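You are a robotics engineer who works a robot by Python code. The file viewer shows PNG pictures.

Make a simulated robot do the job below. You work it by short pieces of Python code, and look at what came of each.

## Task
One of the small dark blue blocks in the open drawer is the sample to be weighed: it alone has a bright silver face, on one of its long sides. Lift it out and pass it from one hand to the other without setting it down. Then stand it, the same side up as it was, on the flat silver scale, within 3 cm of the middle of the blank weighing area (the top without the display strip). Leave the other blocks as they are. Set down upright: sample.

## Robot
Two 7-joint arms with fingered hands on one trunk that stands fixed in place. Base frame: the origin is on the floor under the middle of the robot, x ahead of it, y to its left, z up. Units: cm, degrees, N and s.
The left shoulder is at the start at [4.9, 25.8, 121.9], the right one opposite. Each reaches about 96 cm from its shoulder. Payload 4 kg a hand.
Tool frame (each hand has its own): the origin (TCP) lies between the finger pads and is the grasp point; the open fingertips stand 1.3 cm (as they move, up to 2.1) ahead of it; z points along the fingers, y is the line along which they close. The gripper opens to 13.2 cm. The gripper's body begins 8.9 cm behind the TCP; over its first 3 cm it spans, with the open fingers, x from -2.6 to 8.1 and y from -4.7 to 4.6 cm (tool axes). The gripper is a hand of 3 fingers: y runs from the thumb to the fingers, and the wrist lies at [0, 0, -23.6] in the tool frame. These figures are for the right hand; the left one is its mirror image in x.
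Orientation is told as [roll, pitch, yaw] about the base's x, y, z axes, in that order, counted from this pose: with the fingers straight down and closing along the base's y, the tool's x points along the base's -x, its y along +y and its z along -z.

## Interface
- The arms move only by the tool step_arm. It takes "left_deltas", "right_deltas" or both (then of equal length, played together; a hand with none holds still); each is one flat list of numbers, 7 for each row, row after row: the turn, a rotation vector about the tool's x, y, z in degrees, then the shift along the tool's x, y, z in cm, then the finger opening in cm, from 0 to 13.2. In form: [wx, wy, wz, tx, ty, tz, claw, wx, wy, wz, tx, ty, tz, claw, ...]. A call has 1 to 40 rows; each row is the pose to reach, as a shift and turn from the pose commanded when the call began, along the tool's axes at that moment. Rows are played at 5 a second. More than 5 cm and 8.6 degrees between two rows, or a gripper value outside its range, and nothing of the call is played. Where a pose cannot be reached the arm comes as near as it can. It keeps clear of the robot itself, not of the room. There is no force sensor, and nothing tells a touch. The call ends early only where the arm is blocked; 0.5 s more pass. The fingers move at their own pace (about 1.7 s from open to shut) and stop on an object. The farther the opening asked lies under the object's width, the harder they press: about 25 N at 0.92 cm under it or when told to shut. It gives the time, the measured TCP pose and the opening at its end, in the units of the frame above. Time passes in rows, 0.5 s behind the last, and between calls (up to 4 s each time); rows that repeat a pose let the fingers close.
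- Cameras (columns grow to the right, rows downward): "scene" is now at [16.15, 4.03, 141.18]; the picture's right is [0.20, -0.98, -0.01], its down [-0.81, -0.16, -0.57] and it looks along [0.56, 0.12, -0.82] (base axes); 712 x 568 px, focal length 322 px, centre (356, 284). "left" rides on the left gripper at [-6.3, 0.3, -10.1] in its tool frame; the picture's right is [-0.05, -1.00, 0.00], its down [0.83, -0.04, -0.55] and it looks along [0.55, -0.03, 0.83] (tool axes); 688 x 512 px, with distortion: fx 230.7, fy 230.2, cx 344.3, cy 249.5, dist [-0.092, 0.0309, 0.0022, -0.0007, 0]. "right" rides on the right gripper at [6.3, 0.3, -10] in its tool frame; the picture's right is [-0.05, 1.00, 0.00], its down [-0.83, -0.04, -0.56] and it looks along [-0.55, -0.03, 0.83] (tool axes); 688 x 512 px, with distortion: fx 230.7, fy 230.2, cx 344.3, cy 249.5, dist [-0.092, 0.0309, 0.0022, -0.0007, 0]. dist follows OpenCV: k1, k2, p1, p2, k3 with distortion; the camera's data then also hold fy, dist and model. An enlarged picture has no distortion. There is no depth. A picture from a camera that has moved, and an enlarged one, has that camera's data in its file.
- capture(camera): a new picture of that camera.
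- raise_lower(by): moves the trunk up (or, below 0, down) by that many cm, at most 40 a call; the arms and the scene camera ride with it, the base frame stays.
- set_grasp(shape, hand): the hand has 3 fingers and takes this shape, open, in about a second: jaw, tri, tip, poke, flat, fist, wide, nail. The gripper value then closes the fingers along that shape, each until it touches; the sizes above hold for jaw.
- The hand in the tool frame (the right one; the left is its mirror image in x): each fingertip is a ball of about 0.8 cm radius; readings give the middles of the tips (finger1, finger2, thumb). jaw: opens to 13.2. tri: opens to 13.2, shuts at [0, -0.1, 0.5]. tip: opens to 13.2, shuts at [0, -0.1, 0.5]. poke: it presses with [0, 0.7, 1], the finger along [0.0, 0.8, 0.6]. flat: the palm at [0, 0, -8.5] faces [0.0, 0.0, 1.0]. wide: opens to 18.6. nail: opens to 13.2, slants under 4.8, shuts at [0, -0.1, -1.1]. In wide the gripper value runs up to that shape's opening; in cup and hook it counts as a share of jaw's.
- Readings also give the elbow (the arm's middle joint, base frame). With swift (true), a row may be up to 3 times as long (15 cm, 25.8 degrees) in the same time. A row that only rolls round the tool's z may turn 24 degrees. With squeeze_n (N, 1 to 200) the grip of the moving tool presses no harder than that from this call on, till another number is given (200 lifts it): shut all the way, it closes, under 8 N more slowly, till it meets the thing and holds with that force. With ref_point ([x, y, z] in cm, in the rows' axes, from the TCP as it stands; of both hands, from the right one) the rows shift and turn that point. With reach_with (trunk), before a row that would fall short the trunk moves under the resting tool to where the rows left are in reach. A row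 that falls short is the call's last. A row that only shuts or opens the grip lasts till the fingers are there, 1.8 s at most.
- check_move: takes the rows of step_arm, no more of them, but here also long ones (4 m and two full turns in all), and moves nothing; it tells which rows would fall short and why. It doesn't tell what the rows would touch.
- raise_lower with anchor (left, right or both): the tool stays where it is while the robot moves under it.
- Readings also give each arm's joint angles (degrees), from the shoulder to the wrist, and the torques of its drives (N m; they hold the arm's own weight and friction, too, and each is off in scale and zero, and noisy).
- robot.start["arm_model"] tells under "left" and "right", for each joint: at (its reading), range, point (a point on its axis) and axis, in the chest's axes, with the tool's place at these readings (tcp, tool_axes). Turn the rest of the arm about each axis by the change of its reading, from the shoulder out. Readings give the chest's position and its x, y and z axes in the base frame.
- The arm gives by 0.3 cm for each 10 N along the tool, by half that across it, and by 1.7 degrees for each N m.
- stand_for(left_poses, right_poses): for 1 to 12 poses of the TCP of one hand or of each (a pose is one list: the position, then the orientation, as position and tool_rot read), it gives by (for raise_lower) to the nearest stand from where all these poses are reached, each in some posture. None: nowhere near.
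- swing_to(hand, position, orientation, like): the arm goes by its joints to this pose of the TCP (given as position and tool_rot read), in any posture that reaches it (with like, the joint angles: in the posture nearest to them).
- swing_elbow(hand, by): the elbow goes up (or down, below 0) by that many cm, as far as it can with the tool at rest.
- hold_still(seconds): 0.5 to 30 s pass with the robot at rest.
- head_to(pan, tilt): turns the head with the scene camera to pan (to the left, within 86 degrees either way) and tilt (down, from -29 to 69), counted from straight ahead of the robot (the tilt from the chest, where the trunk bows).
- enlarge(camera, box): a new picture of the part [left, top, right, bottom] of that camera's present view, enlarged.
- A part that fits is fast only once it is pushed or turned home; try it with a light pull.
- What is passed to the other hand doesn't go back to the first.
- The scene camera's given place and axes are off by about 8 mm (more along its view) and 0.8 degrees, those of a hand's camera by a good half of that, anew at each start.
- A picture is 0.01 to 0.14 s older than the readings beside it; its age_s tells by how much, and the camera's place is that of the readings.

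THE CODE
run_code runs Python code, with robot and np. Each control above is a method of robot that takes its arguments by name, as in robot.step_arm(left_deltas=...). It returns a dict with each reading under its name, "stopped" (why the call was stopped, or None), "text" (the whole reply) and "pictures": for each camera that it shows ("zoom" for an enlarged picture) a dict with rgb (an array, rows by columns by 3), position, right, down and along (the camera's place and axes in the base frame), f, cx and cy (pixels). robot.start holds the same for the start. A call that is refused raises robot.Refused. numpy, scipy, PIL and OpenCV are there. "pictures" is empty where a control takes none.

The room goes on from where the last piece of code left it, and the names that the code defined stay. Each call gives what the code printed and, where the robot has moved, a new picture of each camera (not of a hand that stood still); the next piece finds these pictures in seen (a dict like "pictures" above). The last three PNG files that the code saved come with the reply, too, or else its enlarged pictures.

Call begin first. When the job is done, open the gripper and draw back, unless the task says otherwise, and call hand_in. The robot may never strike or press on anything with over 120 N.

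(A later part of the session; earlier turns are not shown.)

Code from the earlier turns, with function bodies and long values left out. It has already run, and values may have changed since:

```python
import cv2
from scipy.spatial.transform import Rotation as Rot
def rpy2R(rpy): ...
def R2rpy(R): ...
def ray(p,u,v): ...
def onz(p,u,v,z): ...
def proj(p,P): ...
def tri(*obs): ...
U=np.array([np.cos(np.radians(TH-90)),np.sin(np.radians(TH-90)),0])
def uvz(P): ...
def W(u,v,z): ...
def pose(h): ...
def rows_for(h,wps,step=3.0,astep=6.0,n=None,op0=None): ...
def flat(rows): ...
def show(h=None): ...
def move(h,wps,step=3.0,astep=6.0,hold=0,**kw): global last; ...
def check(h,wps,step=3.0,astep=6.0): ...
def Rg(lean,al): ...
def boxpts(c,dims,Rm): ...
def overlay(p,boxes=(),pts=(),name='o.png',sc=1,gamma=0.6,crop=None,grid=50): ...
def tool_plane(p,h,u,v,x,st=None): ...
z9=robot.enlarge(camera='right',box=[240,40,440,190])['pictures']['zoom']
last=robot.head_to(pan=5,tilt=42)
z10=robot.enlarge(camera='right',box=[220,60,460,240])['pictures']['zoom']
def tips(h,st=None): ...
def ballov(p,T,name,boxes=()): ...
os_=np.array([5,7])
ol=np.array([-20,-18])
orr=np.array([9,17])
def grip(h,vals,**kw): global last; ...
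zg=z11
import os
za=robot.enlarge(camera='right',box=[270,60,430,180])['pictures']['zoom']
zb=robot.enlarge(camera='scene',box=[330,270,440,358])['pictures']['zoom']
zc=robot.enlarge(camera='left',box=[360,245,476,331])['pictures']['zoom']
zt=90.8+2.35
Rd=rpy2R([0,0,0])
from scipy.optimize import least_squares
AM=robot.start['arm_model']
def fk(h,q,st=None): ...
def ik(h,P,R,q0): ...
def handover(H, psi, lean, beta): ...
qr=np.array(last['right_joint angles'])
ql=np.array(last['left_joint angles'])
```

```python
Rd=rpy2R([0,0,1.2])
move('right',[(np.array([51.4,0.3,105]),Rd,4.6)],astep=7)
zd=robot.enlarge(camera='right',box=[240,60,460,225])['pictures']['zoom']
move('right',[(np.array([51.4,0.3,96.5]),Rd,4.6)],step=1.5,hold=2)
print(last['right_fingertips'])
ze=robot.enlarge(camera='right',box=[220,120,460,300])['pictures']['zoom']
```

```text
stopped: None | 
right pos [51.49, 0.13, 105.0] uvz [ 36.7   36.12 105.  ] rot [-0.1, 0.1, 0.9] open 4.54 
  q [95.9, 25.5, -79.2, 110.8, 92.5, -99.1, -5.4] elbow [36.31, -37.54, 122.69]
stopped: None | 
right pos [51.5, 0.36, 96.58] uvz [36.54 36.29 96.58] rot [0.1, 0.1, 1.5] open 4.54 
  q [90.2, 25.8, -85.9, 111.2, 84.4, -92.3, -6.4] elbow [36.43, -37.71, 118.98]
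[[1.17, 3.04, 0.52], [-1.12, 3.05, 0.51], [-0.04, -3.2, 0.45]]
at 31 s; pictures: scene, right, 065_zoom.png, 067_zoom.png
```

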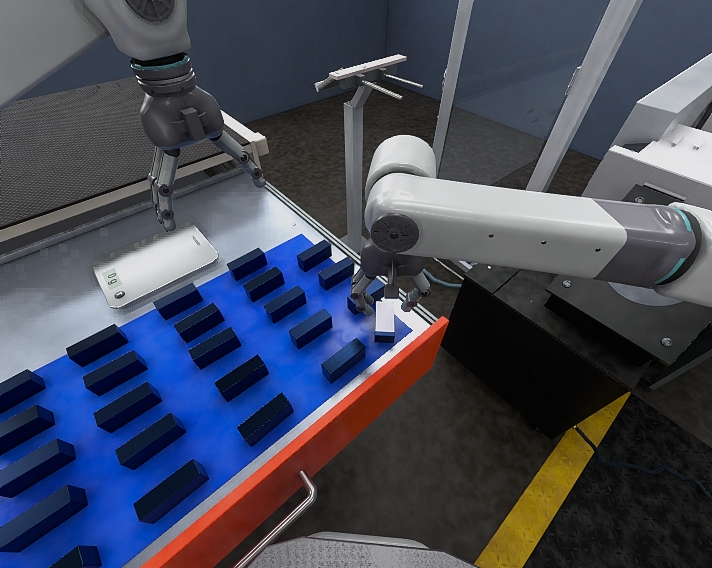

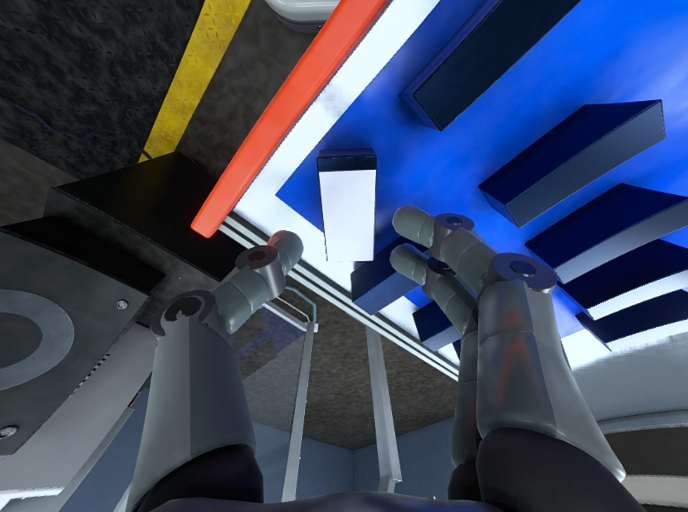

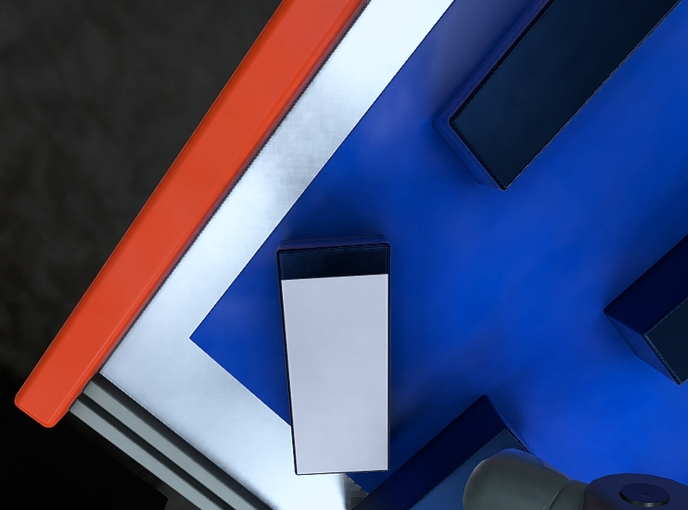

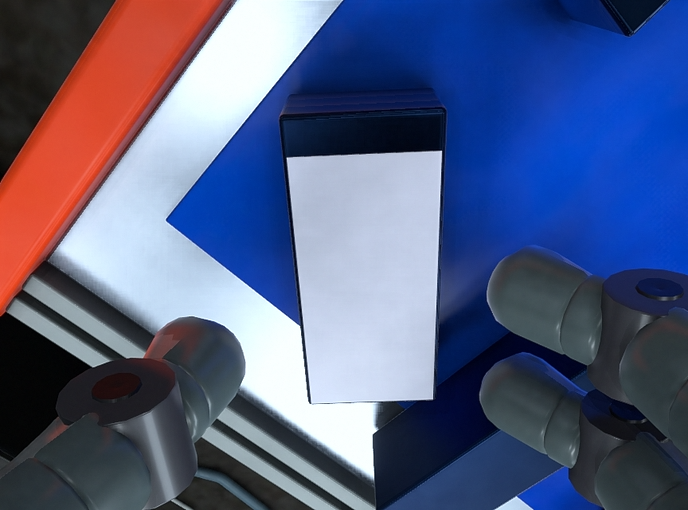

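```python
def corr(p,c):
    # c: rotation vector (deg) and shift (cm) in the camera's own axes
    M=np.stack([p['right'],p['down'],p['along']],1);M2=M@Rot.from_rotvec(c[:3],degrees=True).as_matrix()
    q={k:v for k,v in p.items()};q['right'],q['down'],q['along']=M2[:,0],M2[:,1],M2[:,2];q['position']=np.array(p['position'])+M@c[3:];return q
obsR={'farR':[(za,266,157),(zd,295,475),(ze,309,404)],'farL':[(za,160,293),(zd,389,471),(ze,436,400)],
'nearL':[(za,397,497),(zd,390,244),(ze,446,107)],'nearR':[(za,505,406),(zd,277,250),(ze,280,115)],
'sL':[(za,379,481),(zd,387,274),(ze,442,151)],'sR':[(za,483,390),(zd,282,279),(ze,287,157)],
'mat':[(za,543,133),(zd,190,338),(ze,167,219),(z9,500,129),(z10,507,201),(zg,621,107)]}
keys=list(obsR)
X0=np.array([tri(*obsR[k])[0] for k in keys])
Tt=tips('right');tobs=[(529,292),(521,393),(200,360)]
def res(x):
    c=x[:6];X=x[6:].reshape(-1,3);r=[c[:3]/0.5,c[3:]/0.45]
    for k,P in zip(keys,X):
        for p,u,v in obsR[k]: r.append((proj(corr(p,c),P)[0]-[u,v])/3.)
    r.append(((proj(corr(ze,c),Tt)-tobs)/8.).ravel())
    return np.concatenate(r)
s=least_squares(res,np.r_[np.zeros(6),X0.ravel()]);cR=s.x[:6];print(cR,s.cost,np.abs(s.fun).max())
for k,P in zip(keys,s.x[6:].reshape(-1,3)): print(k,P)
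print(proj(corr(ze,cR),Tt))
zf=robot.enlarge(camera='scene',box=[330,270,440,358])['pictures']['zoom']
```

```text
[-0.05  0.36  0.1  -0.27 -0.22  0.21] 3.6047550243598865 0.9888777970164332
farR [55.31 -1.08 92.67]
farL [55.27  2.34 92.64]
nearL [47.82  2.23 92.56]
nearR [47.88 -1.21 92.57]
sL [48.63  2.15 92.78]
sR [48.68 -1.12 92.75]
mat [50.94 -4.75 90.16]
[[525.63 288.98]
 [514.63 391.76]
 [195.77 361.7 ]]
at 31 s; pictures: 069_zoom.png
```

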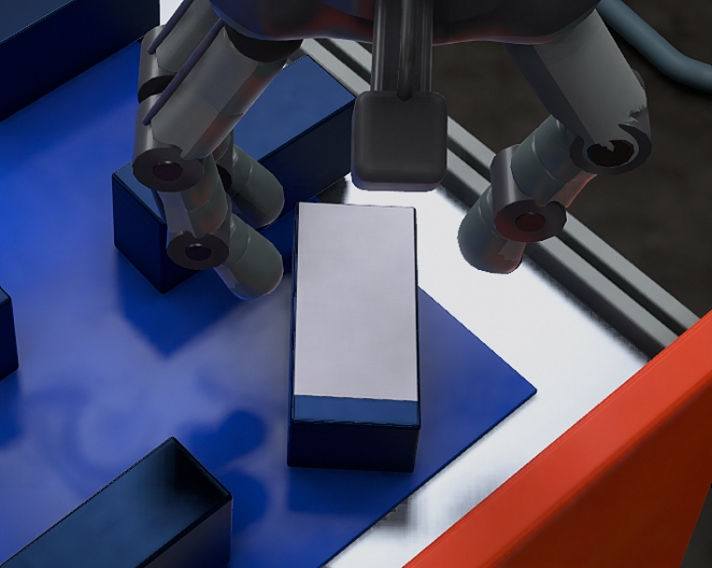

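```python
Rd=rpy2R([0,0,0.9])
move('right',[(np.array([51.1,0.6,95.5]),Rd,4.3),(np.array([51.1,0.6,92.6]),Rd,4.3)],step=0.8,hold=2)
move('right',[(np.array([51.1,0.6,91.8]),Rd,4.3)],step=0.4,hold=2)
print(last['right_fingertips'],last['right_joint torques'])
ze2=robot.enlarge(camera='right',box=[220,140,460,320])['pictures']['zoom']
zf=robot.enlarge(camera='scene',box=[330,270,440,358])['pictures']['zoom']
zc=robot.enlarge(camera='left',box=[360,245,476,331])['pictures']['zoom']
```

```text
stopped: None | 
right pos [51.07, 0.45, 92.68] uvz [36.17 36.05 92.68] rot [0.0, -0.3, 0.9] open 4.34 
  q [87.0, 25.7, -88.8, 111.3, 79.8, -89.4, -5.4] elbow [36.16, -37.69, 117.13]
stopped: None | 
right pos [51.01, 0.68, 91.75] uvz [35.97 36.18 91.75] rot [-0.1, 0.3, 1.0] open 4.34 
  q [86.3, 25.1, -89.2, 110.4, 79.5, -89.1, -5.7] elbow [36.28, -37.4, 116.59]
[[1.17, 3.04, 0.52], [-1.21, 2.95, 0.53], [0.0, -2.94, 0.36]] [18.57, -0.9, 9.45, 2.23, -0.76, 0.17, 0.02]
at 34 s; pictures: scene, right, 072_zoom.png, 073_zoom.png, 074_zoom.png
```

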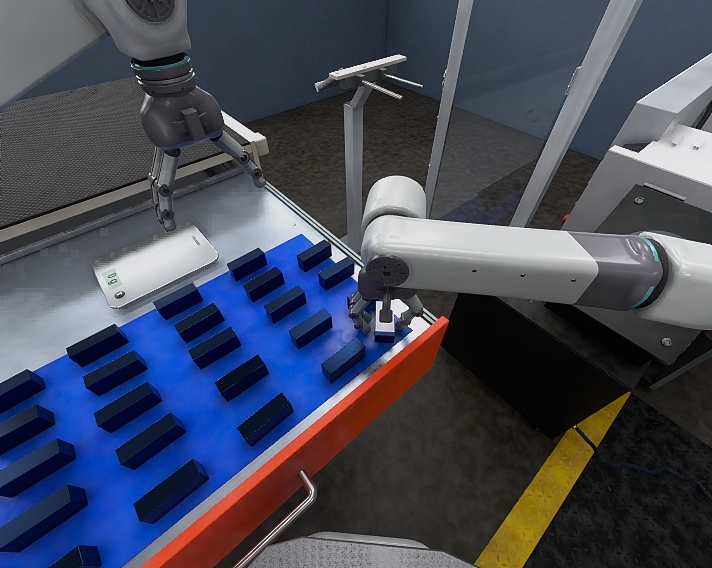

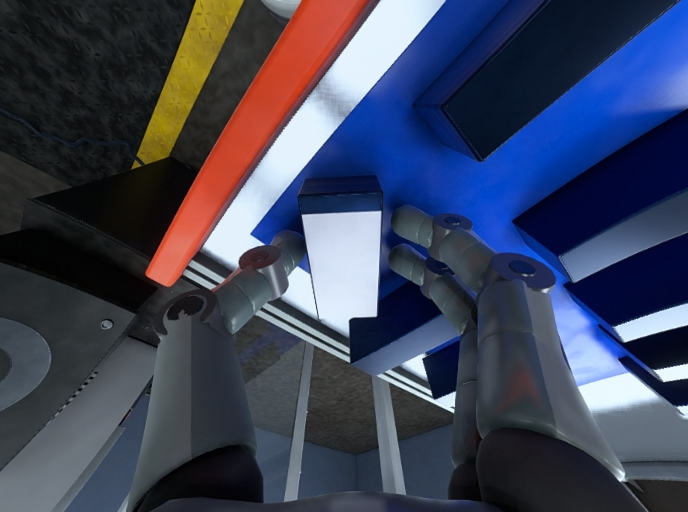

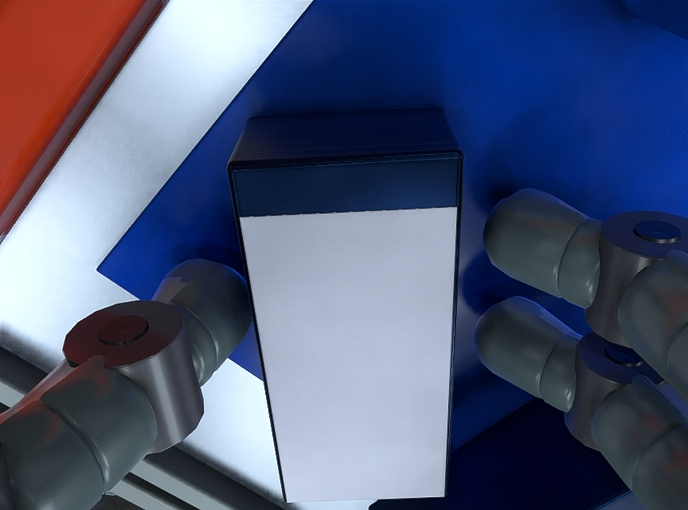

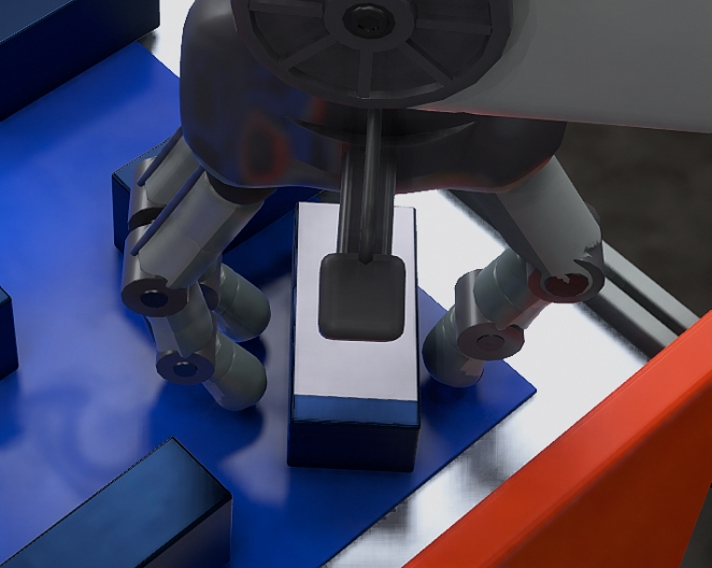

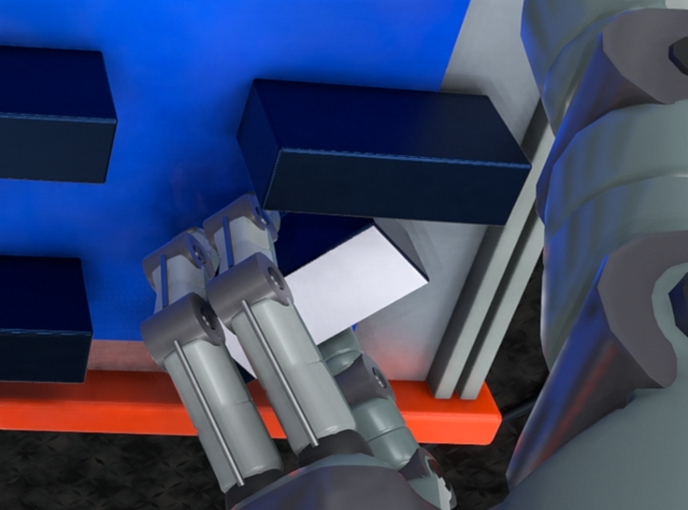

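```python
move('right',[(np.array([51.2,0.48,91.75]),Rd,4.3)],step=0.4,hold=1)
grip('right',[3.9,3.5,0,0,0,0],squeeze_n=15)
GR=dict(last);print(last['right_joint torques'])
g0=robot.enlarge(camera='right',box=[220,140,460,320])['pictures']['zoom']
p,R=pose('right')
move('right',[(p+[0,0,0.7],None,0)],step=0.25,hold=2)
print(last['right_fingertips'],last['right_joint torques'])
g1=robot.enlarge(camera='right',box=[220,140,460,320])['pictures']['zoom']
last=robot.hold_still(seconds=3);show('right');print(last['right_fingertips'],last['right_joint torques'])
g2=robot.enlarge(camera='right',box=[220,140,460,320])['pictures']['zoom']
```

```text
stopped: None | 
right pos [51.27, 0.54, 91.9] uvz [36.25 36.26 91.9 ] rot [-0.2, -0.2, 0.5] open 4.34 
  q [86.3, 25.4, -89.2, 110.5, 79.1, -89.0, -5.4] elbow [36.42, -37.44, 116.79]
stopped: None | 
right pos [51.27, 0.54, 91.87] uvz [36.25 36.26 91.87] rot [-0.2, -0.2, 0.5] open 3.3 
  q [86.3, 25.4, -89.2, 110.5, 79.0, -89.0, -5.4] elbow [36.42, -37.43, 116.9]
[[1.25, 2.44, 0.55], [-1.15, 2.4, 0.49], [-0.07, -2.26, 0.24]]
[19.16, -0.24, 9.78, 2.05, -0.75, 0.07, -0.05]
stopped: None | 
right pos [51.29, 0.4, 92.44] uvz [36.37 36.17 92.44] rot [-0.2, -0.2, 0.5] open 3.27 
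  q [86.7, 25.5, -88.7, 110.7, 79.7, -89.5, -5.4] elbow [36.24, -37.78, 117.23]
[[1.25, 2.44, 0.55], [-1.15, 2.4, 0.49], [-0.07, -2.26, 0.24]] [19.63, -0.05, 10.34, 1.66, -0.73, 0.07, -0.07]
right pos [51.25, 0.43, 92.45] uvz [36.32 36.16 92.45] rot [-0.2, -0.2, 0.5] open 3.27 
  q [86.7, 25.5, -88.7, 110.8, 79.7, -89.6, -5.3] elbow [36.24, -37.78, 117.23]
[[1.25, 2.44, 0.55], [-1.15, 2.4, 0.49], [-0.07, -2.26, 0.24]] [19.67, -0.33, 10.23, 1.93, -0.82, 0.12, -0.03]
at 41 s; pictures: scene, right, 078_zoom.png, 080_zoom.png, 082_zoom.png
```

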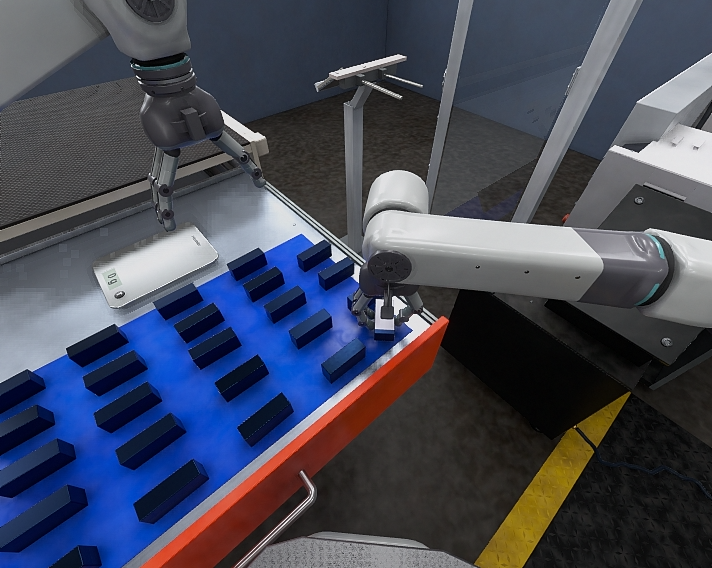

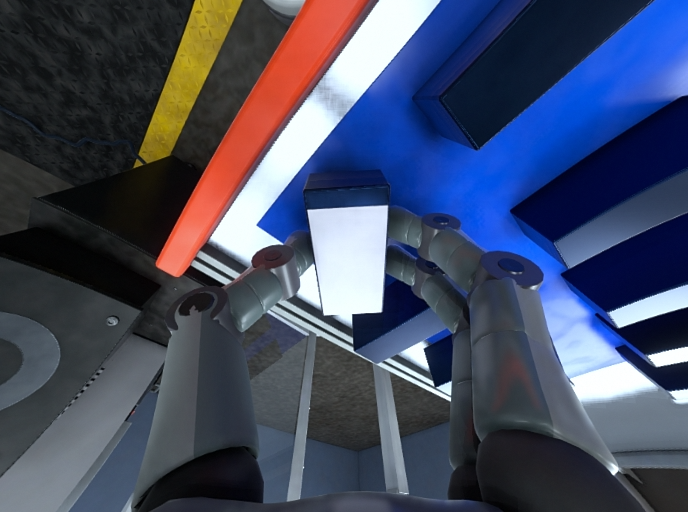

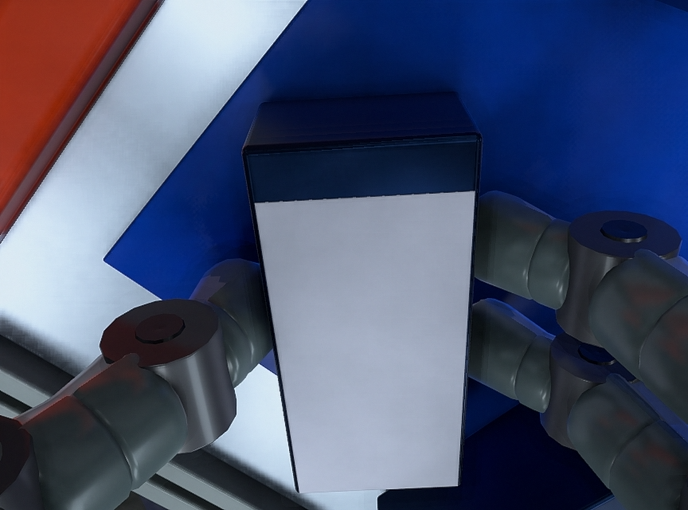

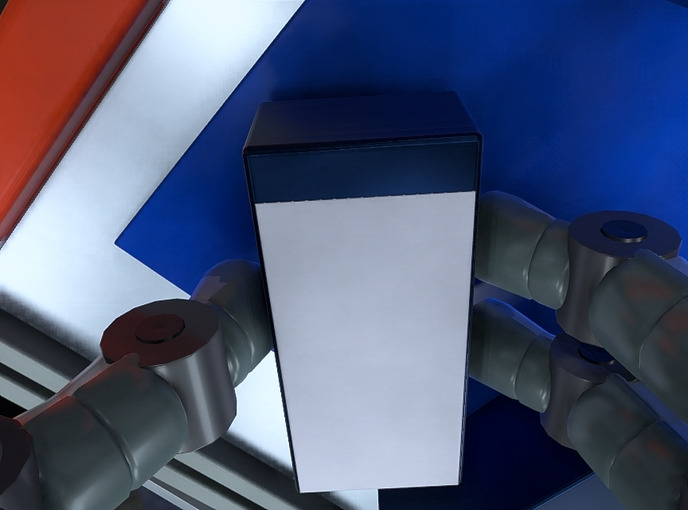

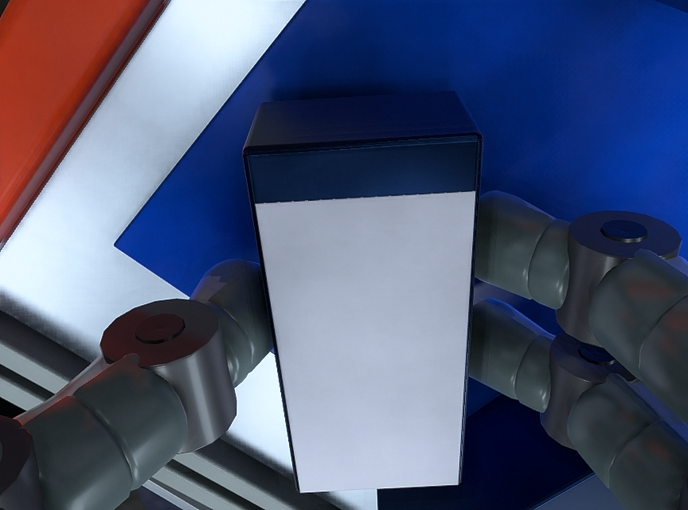

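```python
def silver(p):
    g=p['rgb'].astype(int).min(2)
    m=(g>0.75*np.median(g[300:380,330:400])).astype(np.uint8)
    m=cv2.morphologyEx(m,cv2.MORPH_OPEN,np.ones((5,5),np.uint8))
    m[420:]=0
    n,l=cv2.connectedComponents(m);k=l[340,365];ys,xs=np.nonzero(l==k)
    a=np.argmin(xs+ys);b=np.argmax(xs-ys)
    return (int(xs[a]),int(ys[a])),(int(xs[b]),int(ys[b]))
print(silver(g0),silver(g1),silver(g2))
def rz(): return robot.enlarge(camera='right',box=[220,140,460,320])['pictures']['zoom']
for dz,st in ((1.5,0.5),(2.5,0.7),(3,0.8)):
    p,R=pose('right')
    move('right',[(p+[0,0,dz],None,0)],step=st,hold=3)
    g=rz();s_=silver(g);print(s_,last['right_fingertips'])
    if np.abs(np.array(s_)-np.array(silver(g0))).max()>6: print('moved!');break
```

```text
((257, 203), (473, 192)) ((256, 204), (474, 192)) ((256, 204), (474, 192))
stopped: None | 
right pos [51.32, 0.43, 93.93] uvz [36.37 36.21 93.93] rot [-0.2, -0.2, 0.5] open 3.27 
  q [87.6, 25.6, -87.4, 111.2, 81.0, -90.9, -5.2] elbow [36.5, -37.8, 117.61]
((256, 204), (474, 192)) [[1.25, 2.44, 0.55], [-1.15, 2.4, 0.49], [-0.07, -2.26, 0.24]]
stopped: None | 
right pos [51.36, 0.4, 96.51] uvz [36.42 36.22 96.51] rot [-0.2, -0.2, 0.5] open 3.15 
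  q [89.8, 25.6, -85.9, 111.7, 83.8, -92.5, -4.9] elbow [36.52, -37.7, 118.71]
((253, 203), (471, 192)) [[1.23, 2.27, 0.5], [-1.18, 2.37, 0.51], [0.05, -2.43, 0.33]]
stopped: None | 
right pos [51.33, 0.43, 99.45] uvz [36.37 36.22 99.45] rot [-0.3, -0.2, 0.5] open 3.15 
  q [91.6, 25.7, -83.4, 111.9, 86.5, -95.0, -4.7] elbow [36.73, -37.75, 120.04]
((253, 203), (471, 192)) [[1.23, 2.27, 0.5], [-1.18, 2.37, 0.51], [0.05, -2.43, 0.33]]
at 45 s; pictures: scene, right, 085_zoom.png, 087_zoom.png, 089_zoom.png
```

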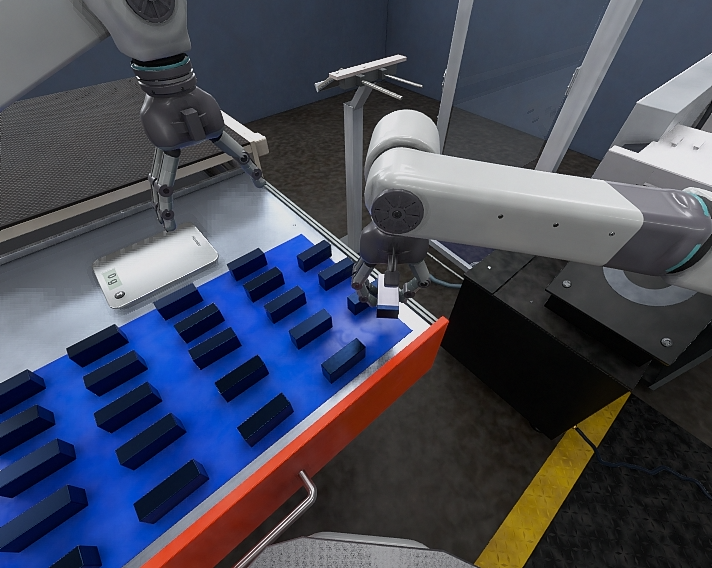

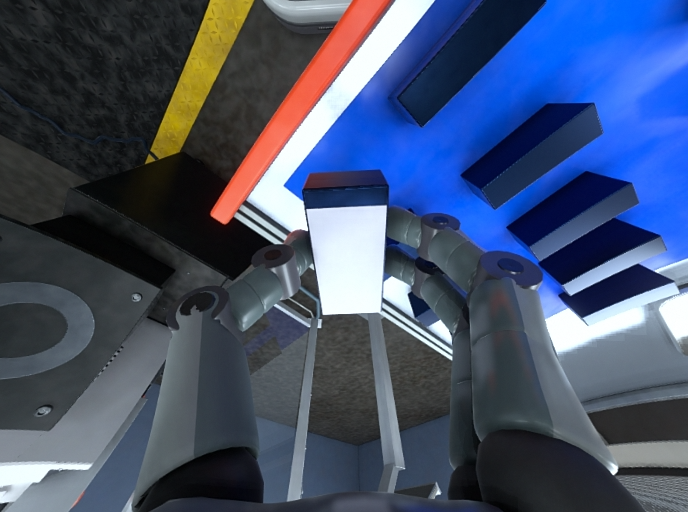

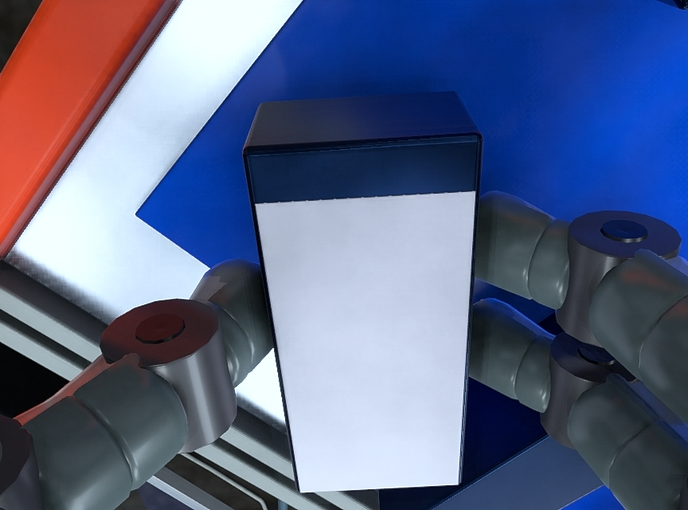

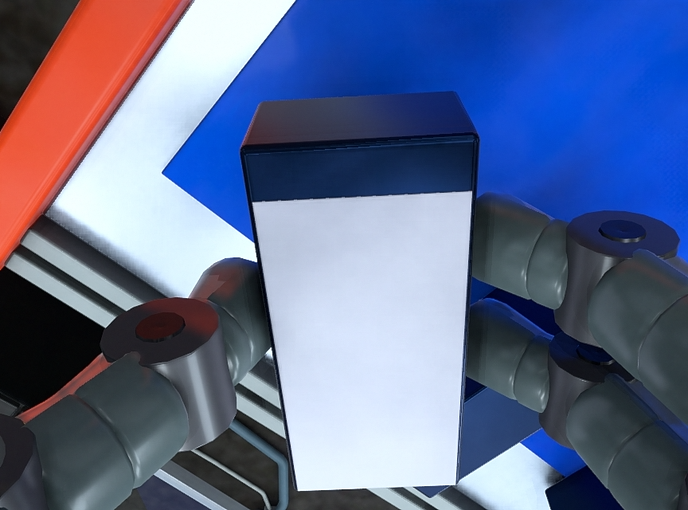

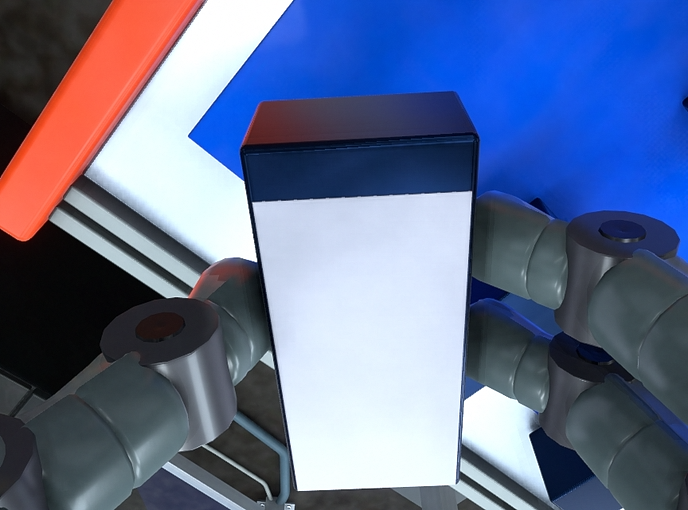

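```python
S9=dict(seen);g3=g
pr=corr(S9['right'],cR)
for nm,(u,v),x in [('th DIP',(272,256),1.0),('th PIP',(200,302),1.15),('f DIP',(440,220),2.15),('f PIP',(509,265),2.25)]:
    print(nm,tool_plane(pr,'right',u,v,x))
DIM=np.array([7.45,2.4,3.43]) # Xb (away from the strip), Yb (silver normal), Zb (original up)
def fitblock(obs,c0,Rb0):
    def f(x):
        Rb=Rb0@Rot.from_rotvec(x[3:],degrees=True).as_matrix()
        return np.concatenate([proj(p,c0+x[:3]+Rb@(np.array(sg)*DIM/2))[0]-uv for p,sg,uv in obs])
    s=least_squares(f,np.zeros(6));return c0+s.x[:3],Rb0@Rot.from_rotvec(s.x[3:],degrees=True).as_matrix(),s.x,np.abs(s.fun).max()
p,R=pose('right');Rb0=np.stack([-R[:,0],-R[:,2],-R[:,1]],1)
gc=corr(g3,cR)
cb,Rb,x,e=fitblock([(gc,(-1,1,1),(240,148)),(gc,(-1,1,-1),(480,134)),(gc,(1,1,1),(293,491)),(gc,(1,1,-1),(460,486)),(gc,(-1,-1,1),(259,100)),(gc,(-1,-1,-1),(457,91))],p,Rb0)
print(x,e);cb_t=R.T@(cb-p);Rb_t=R.T@Rb;print(cb_t,Rb_t)
```

```text
th DIP [ 1.   -3.12 -2.08]
th PIP [ 1.15 -4.81 -4.71]
f DIP [ 2.15  3.64 -1.81]
f PIP [ 2.25  4.53 -4.87]
[ 0.38  0.03 -0.26  0.15  0.02 -0.36] 1.7753349971206376
[-0.38  0.02  0.26] [[-1.   -0.01 -0.  ]
 [ 0.   -0.   -1.  ]
 [ 0.01 -1.    0.  ]]
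at 45 s; pictures: none, as the robot has not moved
```

```python
def spheres(h,P,R,o):
    sx=1 if h=='right' else -1;out=[]
    def chain(pts,rs):
        for (a,b,ra,rb) in zip(pts[:-1],pts[1:],rs[:-1],rs[1:]):
            for t in np.linspace(0,1,7): out.append(list(np.array(a)*(1-t)+np.array(b)*t)+[ra*(1-t)+rb*t])
    d=(o-3.2)/2
    chain([(0,-2.4-d,.35),(0,-3.2-d*.9,-2.05),(0,-4.8-d*.45,-4.75),(0,-3.2,-9.5)],[.85,1.1,1.3,1.35])
    for x in(1.2,-1.2): chain([(x,2.35+d,.5),(x,3.65+d*.9,-1.8),(x,4.55+d*.45,-4.9),(x,3.2,-9.5)],[.85,1.05,1.15,1.2])
    for y in(-2,2): chain([(0,y,-11.5),(0,y*.6,-16)],[2.9,3.2])
    chain([(0,0,-16),(0,0,-24)],[4,5]);chain([(sx*3,0,-12),(sx*6.5,0,-10.8)],[1.5,2.2])
    out=np.array(out);return out[:,:3]@R.T+P,out[:,3]
def clear(PR,RR_,oR,PL,RL,oL):
    a,ra=spheres('right',PR,RR_,oR);b,rb=spheres('left',PL,RL,oL)
    D=np.linalg.norm(a[:,None]-b[None],axis=2)-ra[:,None]-rb[None];return D.min()
def leftgrasp(cb,Rb,beta,dx,dz):
    Xb,Yb,Zb=Rb.T;b=np.radians(beta);zl=-(np.cos(b)*Zb+np.sin(b)*Xb);yl=-Yb
    return cb+dx*Xb+dz*Zb-0.45*zl,np.stack([np.cross(yl,zl),yl,zl],1)
for beta in (15,20,25,30):
  for dx in (0.6,1.0,1.4):
    PL,RL=leftgrasp(cb_t,Rb_t,beta,dx,-0.1);I=np.eye(3)
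    ap=min(clear(np.zeros(3),I,3.2,PL-RL[:,2]*s,RL,4.2) for s in np.arange(0,12,.5))
    gr=clear(np.zeros(3),I,3.2,PL,RL,2.2)
    rt=min(clear(np.array([0,0,-s]),I,5.0,PL,RL,2.2) for s in np.arange(0,12,.5))
    print(beta,dx,'approach %.2f grasp %.2f retreat %.2f'%(ap,gr,rt))
```

```text
15 0.6 approach -0.32 grasp -0.36 retreat -0.25
15 1.0 approach 0.07 grasp 0.02 retreat 0.14
15 1.4 approach 0.46 grasp 0.41 retreat 0.54
20 0.6 approach 0.02 grasp -0.08 retreat 0.08
20 1.0 approach 0.40 grasp 0.29 retreat 0.46
20 1.4 approach 0.77 grasp 0.66 retreat 0.84
25 0.6 approach 0.31 grasp 0.15 retreat 0.39
25 1.0 approach 0.67 grasp 0.50 retreat 0.76
25 1.4 approach 1.03 grasp 0.87 retreat 1.13
30 0.6 approach 0.56 grasp 0.36 retreat 0.63
30 1.0 approach 0.90 grasp 0.72 retreat 0.99
30 1.4 approach 1.24 grasp 1.00 retreat 1.35
at 45 s; pictures: none, as the robot has not moved
```

```python
H=np.array([51,14,107.])
RH=rpy2R([0,0,145])@Rot.from_euler('x',55,degrees=True).as_matrix()
cbH=H+RH@cb_t;RbH=RH@Rb_t
PL,RL=leftgrasp(cbH,RbH,25,1.1,-0.1)
print(RbH,PL,RL,R2rpy(RL))
print('R',*ik('right',H,RH,np.array([70,25,-75,130,40,-75,-130.])))
print('L',*ik('left',PL,RL,np.array([70,60,-60,110,-65,70,-85.])))
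pre=PL-RL[:,2]*17;print(pre)
rows=rows_for('left',[(pre,RL,4.4)],3,6);print(len(rows))
c=robot.check_move(left_deltas=flat(rows));print(c['text'])
if 'every row is in reach' in c['text']:
    move('left',[(pre,RL,4.4)])
```

```text
[[-0.82 -0.47  0.33]
 [ 0.58 -0.67  0.47]
 [-0.    0.58  0.82]] [ 49.85  15.27 107.08] [[-0.88  0.47  0.05]
 [ 0.32  0.67 -0.67]
 [-0.35 -0.58 -0.74]] [-37.9  -20.43 -20.23]
R [  68.63   24.97  -75.33  124.28   34.91  -62.18 -137.51] 0.00021168769305667266 [ 33.64 -37.46 108.07]
L [ 70.31  63.89 -60.27 104.7  -66.88  70.79 -83.36] 3.6627666606912316e-05 [ 21.21  55.04 116.12]
[ 49.07  26.69 119.65]
14
every row is in reach
left fingertips at the last pose, as now bent (base frame): [[53.5, 30.9, 115.5], [51.4, 31.7, 114.6], [45.5, 21.5, 123.7]]
stopped: None | 
left pos [49.05, 26.63, 119.76] uvz [ 16.41  53.34 119.76] rot [-38.1, -20.2, -20.2] open 4.34 
  q [83.3, 73.2, -55.8, 101.7, -55.1, 87.2, -84.3] elbow [17.02, 57.71, 121.35]
at 49 s; pictures: scene, left
```

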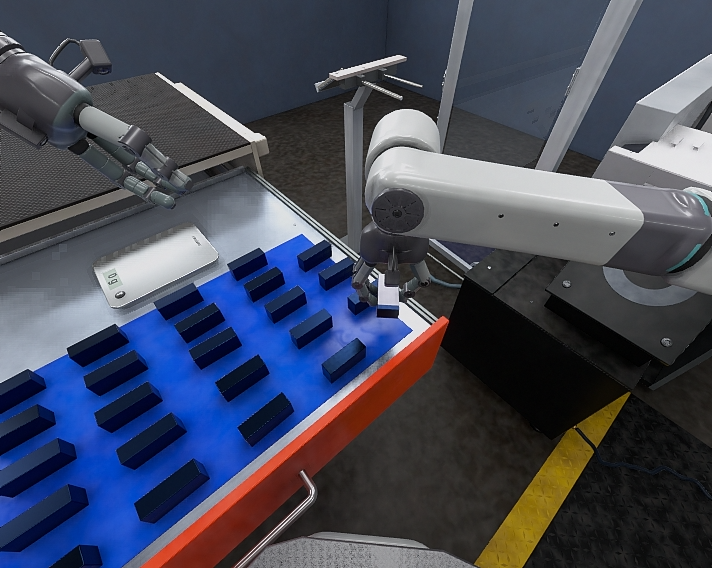

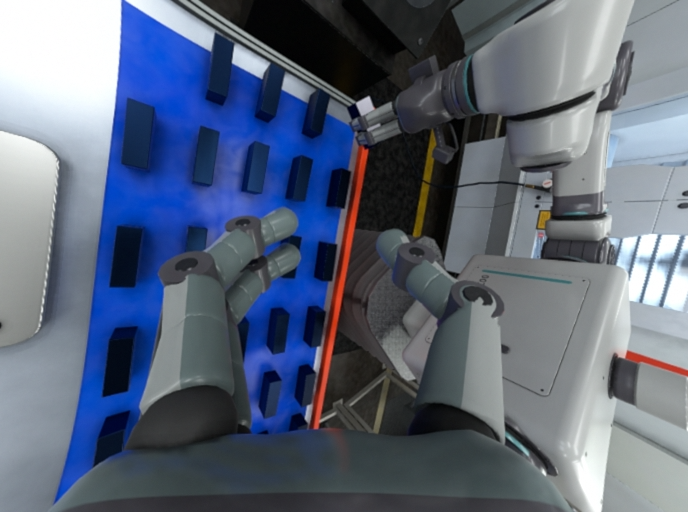

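```python
ref=np.array(silver(g3))
stages=[(np.array([51,2,102.]),rpy2R([0,0,70])),(np.array([51,5,103.]),rpy2R([0,0,145])),(H,RH)]
for P_,R_ in stages:
    c=robot.check_move(right_deltas=flat(rows_for('right',[(P_,R_,0)],1.0,4.0)))
    if 'every row is in reach' not in c['text']: print(c['text']);break
    move('right',[(P_,R_,0)],step=1.0,astep=4.0,hold=2)
    g=rz()
    try: s_=silver(g)
    except Exception as ex: s_=None
    print(s_,last['right_fingertips'])
    if s_ is None or np.abs(np.array(s_)-ref).max()>8: print('look!');break
```

```text
stopped: None | 
right pos [51.1, 2.01, 101.91] uvz [ 35.1   37.19 101.91] rot [0.1, -0.2, 70.1] open 3.15 
  q [94.2, 23.3, -82.0, 110.2, 89.7, -96.1, -73.5] elbow [36.84, -36.65, 121.55]
((253, 202), (470, 192)) [[1.23, 2.27, 0.5], [-1.18, 2.37, 0.51], [0.05, -2.43, 0.33]]
stopped: None | 
right pos [51.08, 5.15, 103.01] uvz [ 32.89  39.42 103.01] rot [-0.1, -0.1, 145.1] open 3.15 
  q [95.6, 18.6, -81.8, 106.8, 90.5, -96.7, -146.9] elbow [37.8, -33.43, 122.16]
((253, 202), (471, 192)) [[1.23, 2.27, 0.5], [-1.18, 2.37, 0.51], [0.05, -2.43, 0.33]]
stopped: None | 
right pos [50.91, 13.91, 107.0] uvz [ 26.64  45.56 107.  ] rot [-55.1, -0.2, 144.9] open 3.17 
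  q [76.8, 31.6, -83.0, 129.9, 33.9, -57.1, -128.7] elbow [33.57, -40.86, 112.51]
((254, 201), (472, 191)) [[1.23, 2.27, 0.5], [-1.18, 2.37, 0.51], [-0.07, -2.27, 0.42]]
at 61 s; pictures: scene, right, 096_zoom.png, 099_zoom.png, 102_zoom.png
```

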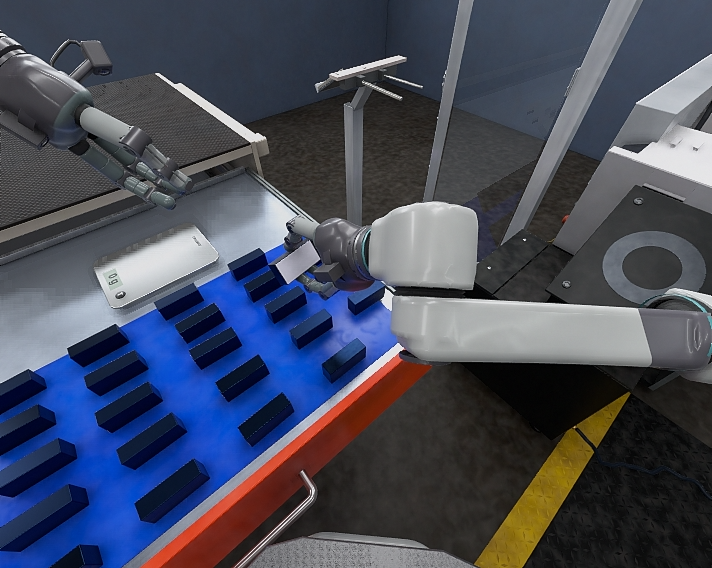

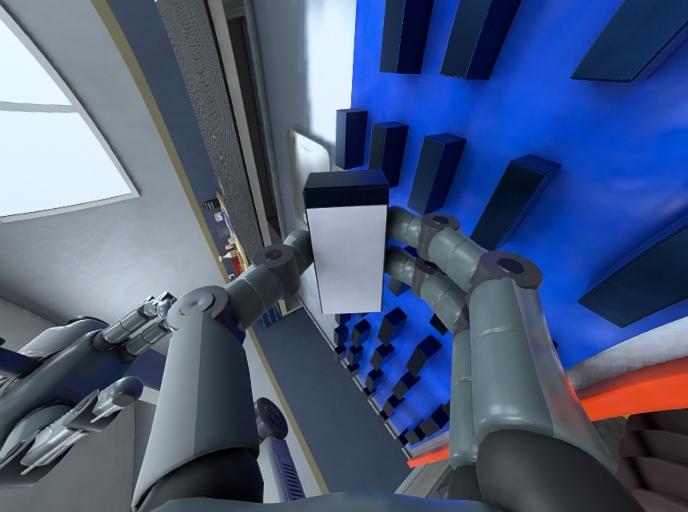

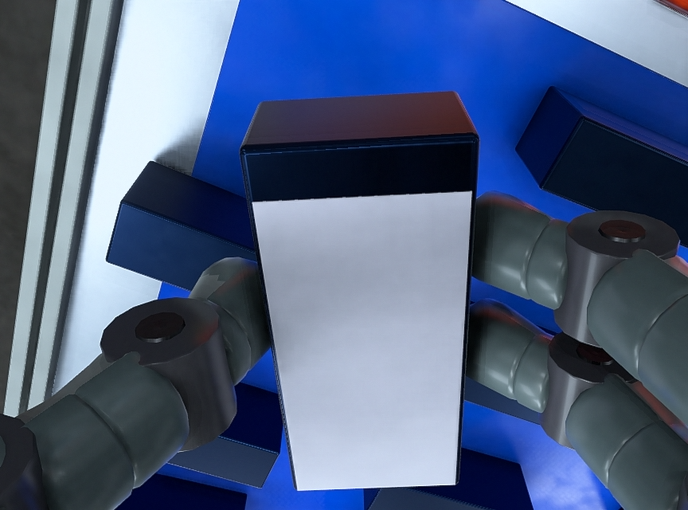

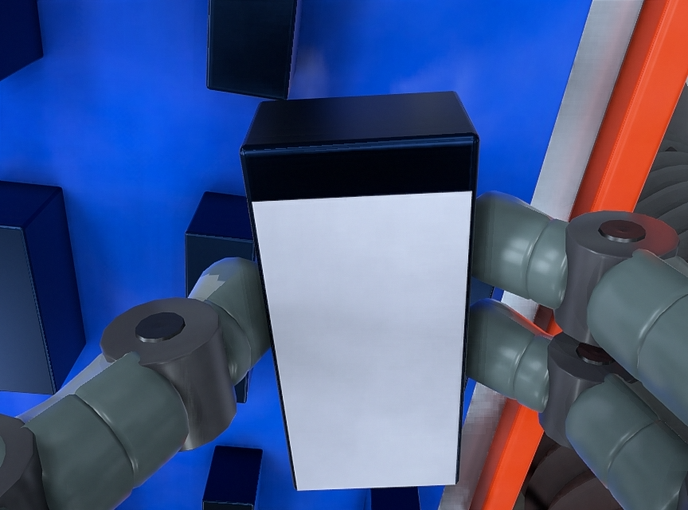

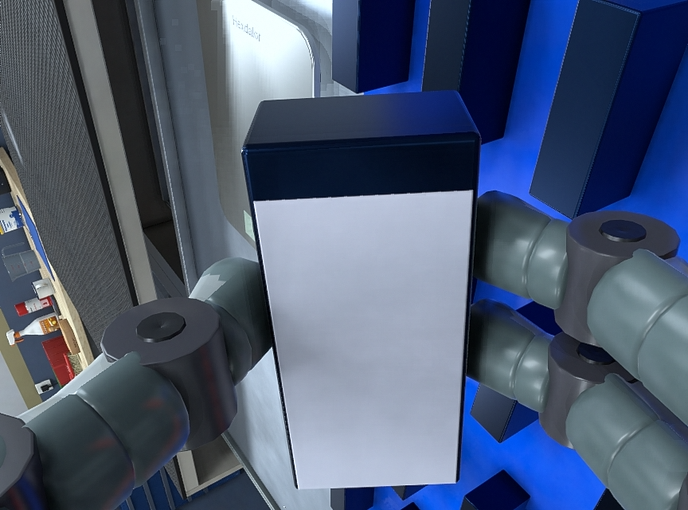

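```python
def blocknow():
    p,R=pose('right');return p+R@cb_t,R@Rb_t
cbH,RbH=blocknow();PL,RL=leftgrasp(cbH,RbH,25,1.1,-0.1)
c=robot.check_move(left_deltas=flat(rows_for('left',[(PL-RL[:,2]*7,RL,4.4),(PL,RL,4.4)],1.5,4)));print(c['text'])
move('left',[(PL-RL[:,2]*7,RL,4.4)],step=1.5,hold=2);show('right')
print(last['left_fingertips'])
l1=robot.enlarge(camera='left',box=[210,100,490,310])['pictures']['zoom']
r1=robot.capture(camera='right')['pictures']['right']
s1=robot.enlarge(camera='scene',box=[200,170,370,306])['pictures']['zoom']
cbH,RbH=blocknow();BB=boxpts(cbH,DIM,RbH);TL=tips('left');TR=tips('right')
ballov(l1,np.r_[TL,TR],'o1.png',[BB]);ballov(corr(r1,cR),np.r_[TL,TR],'o2.png',[BB]);ballov(s1,np.r_[TL,TR],'o3.png',[BB])
```

```text
every row is in reach
left fingertips at the last pose, as now bent (base frame): [[52.2, 16.5, 105.3], [50.1, 17.3, 104.5], [48.2, 12.9, 108.5]]
stopped: None | 
left pos [49.32, 19.72, 112.07] uvz [ 21.44  48.6  112.07] rot [-38.1, -20.1, -20.2] open 4.34 
  q [78.5, 69.7, -61.6, 107.9, -61.1, 75.0, -81.9] elbow [18.72, 56.81, 119.59]
right pos [50.9, 13.91, 107.02] uvz [ 26.63  45.55 107.02] rot [-55.1, -0.2, 144.9] open 3.17 
  q [76.9, 31.6, -83.0, 129.9, 33.9, -57.2, -128.7] elbow [33.39, -40.85, 112.51]
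[[-1.2, 3.01, 0.52], [1.2, 3.01, 0.51], [0.05, -3.11, 0.4]]
at 63 s; pictures: scene, left, o1.png, o2.png, o3.png
```

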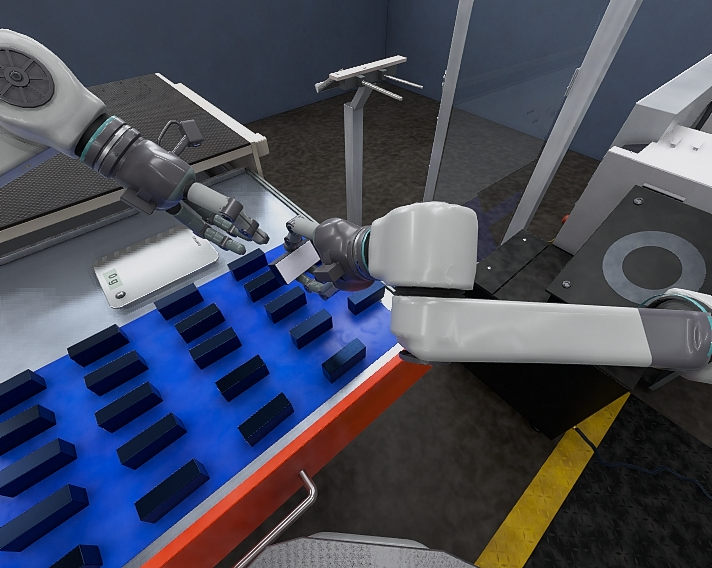

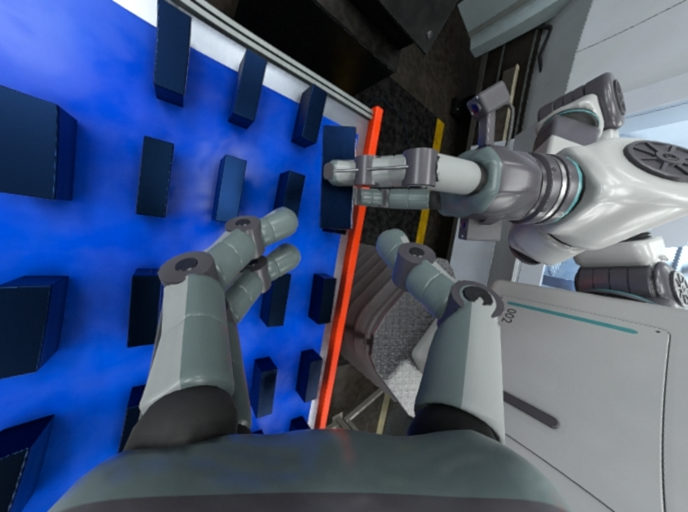

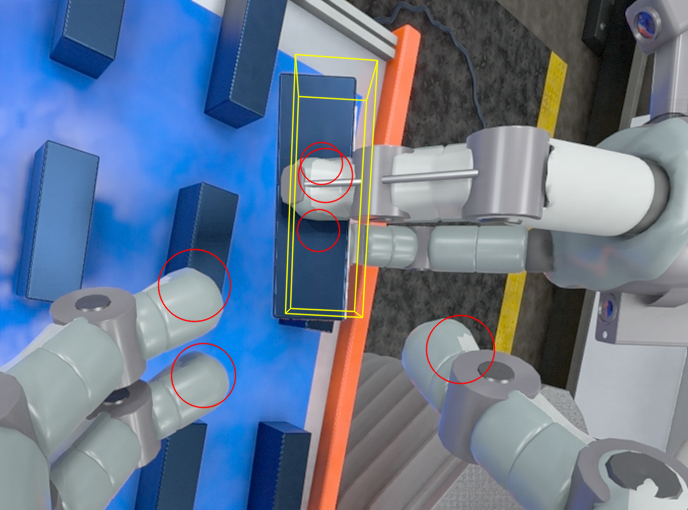

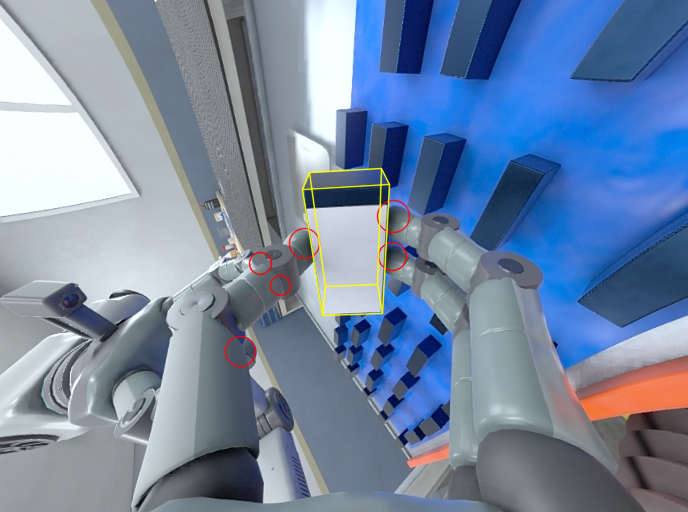

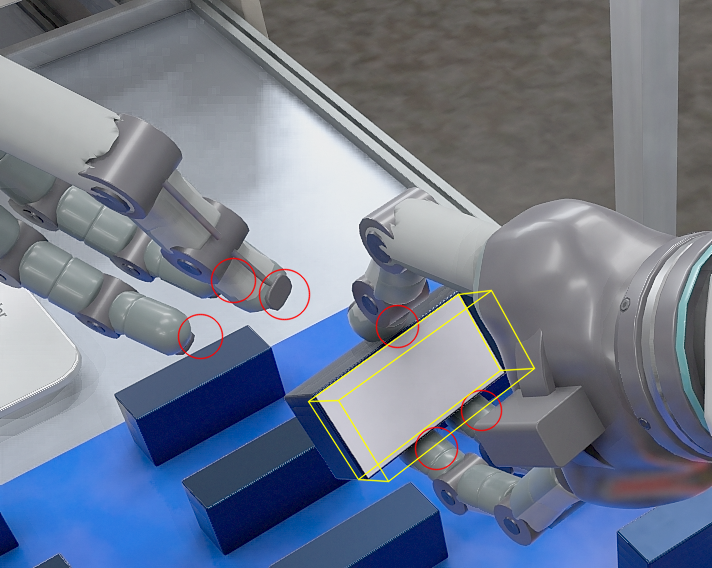

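```python
def look():
    global l1,s1,r1
    l1=robot.enlarge(camera='left',box=[210,100,490,310])['pictures']['zoom']
    s1=robot.enlarge(camera='scene',box=[230,190,360,294])['pictures']['zoom']
    r1=robot.enlarge(camera='right',box=[170,160,450,370])['pictures']['zoom']
l0=l1;st0=dict(last)
cbH,RbH=blocknow();PL,RL=leftgrasp(cbH,RbH,25,1.1,-0.1)
move('left',[(PL-RL[:,2]*3.2,RL,4.4)],step=0.8,hold=2);show('right')
look()
```

```text
stopped: None | 
left pos [49.66, 17.46, 109.46] uvz [ 23.26  47.22 109.46] rot [-37.5, -20.4, -20.5] open 4.34 
  q [76.9, 67.1, -63.0, 108.7, -64.7, 71.7, -80.4] elbow [19.96, 55.97, 118.68]
right pos [50.92, 13.9, 107.01] uvz [ 26.66  45.56 107.01] rot [-55.1, -0.2, 144.9] open 3.17 
  q [76.9, 31.5, -83.0, 129.9, 33.9, -57.2, -128.7] elbow [33.57, -40.79, 112.55]
at 64 s; pictures: scene, left, 111_zoom.png, 112_zoom.png, 113_zoom.png
```

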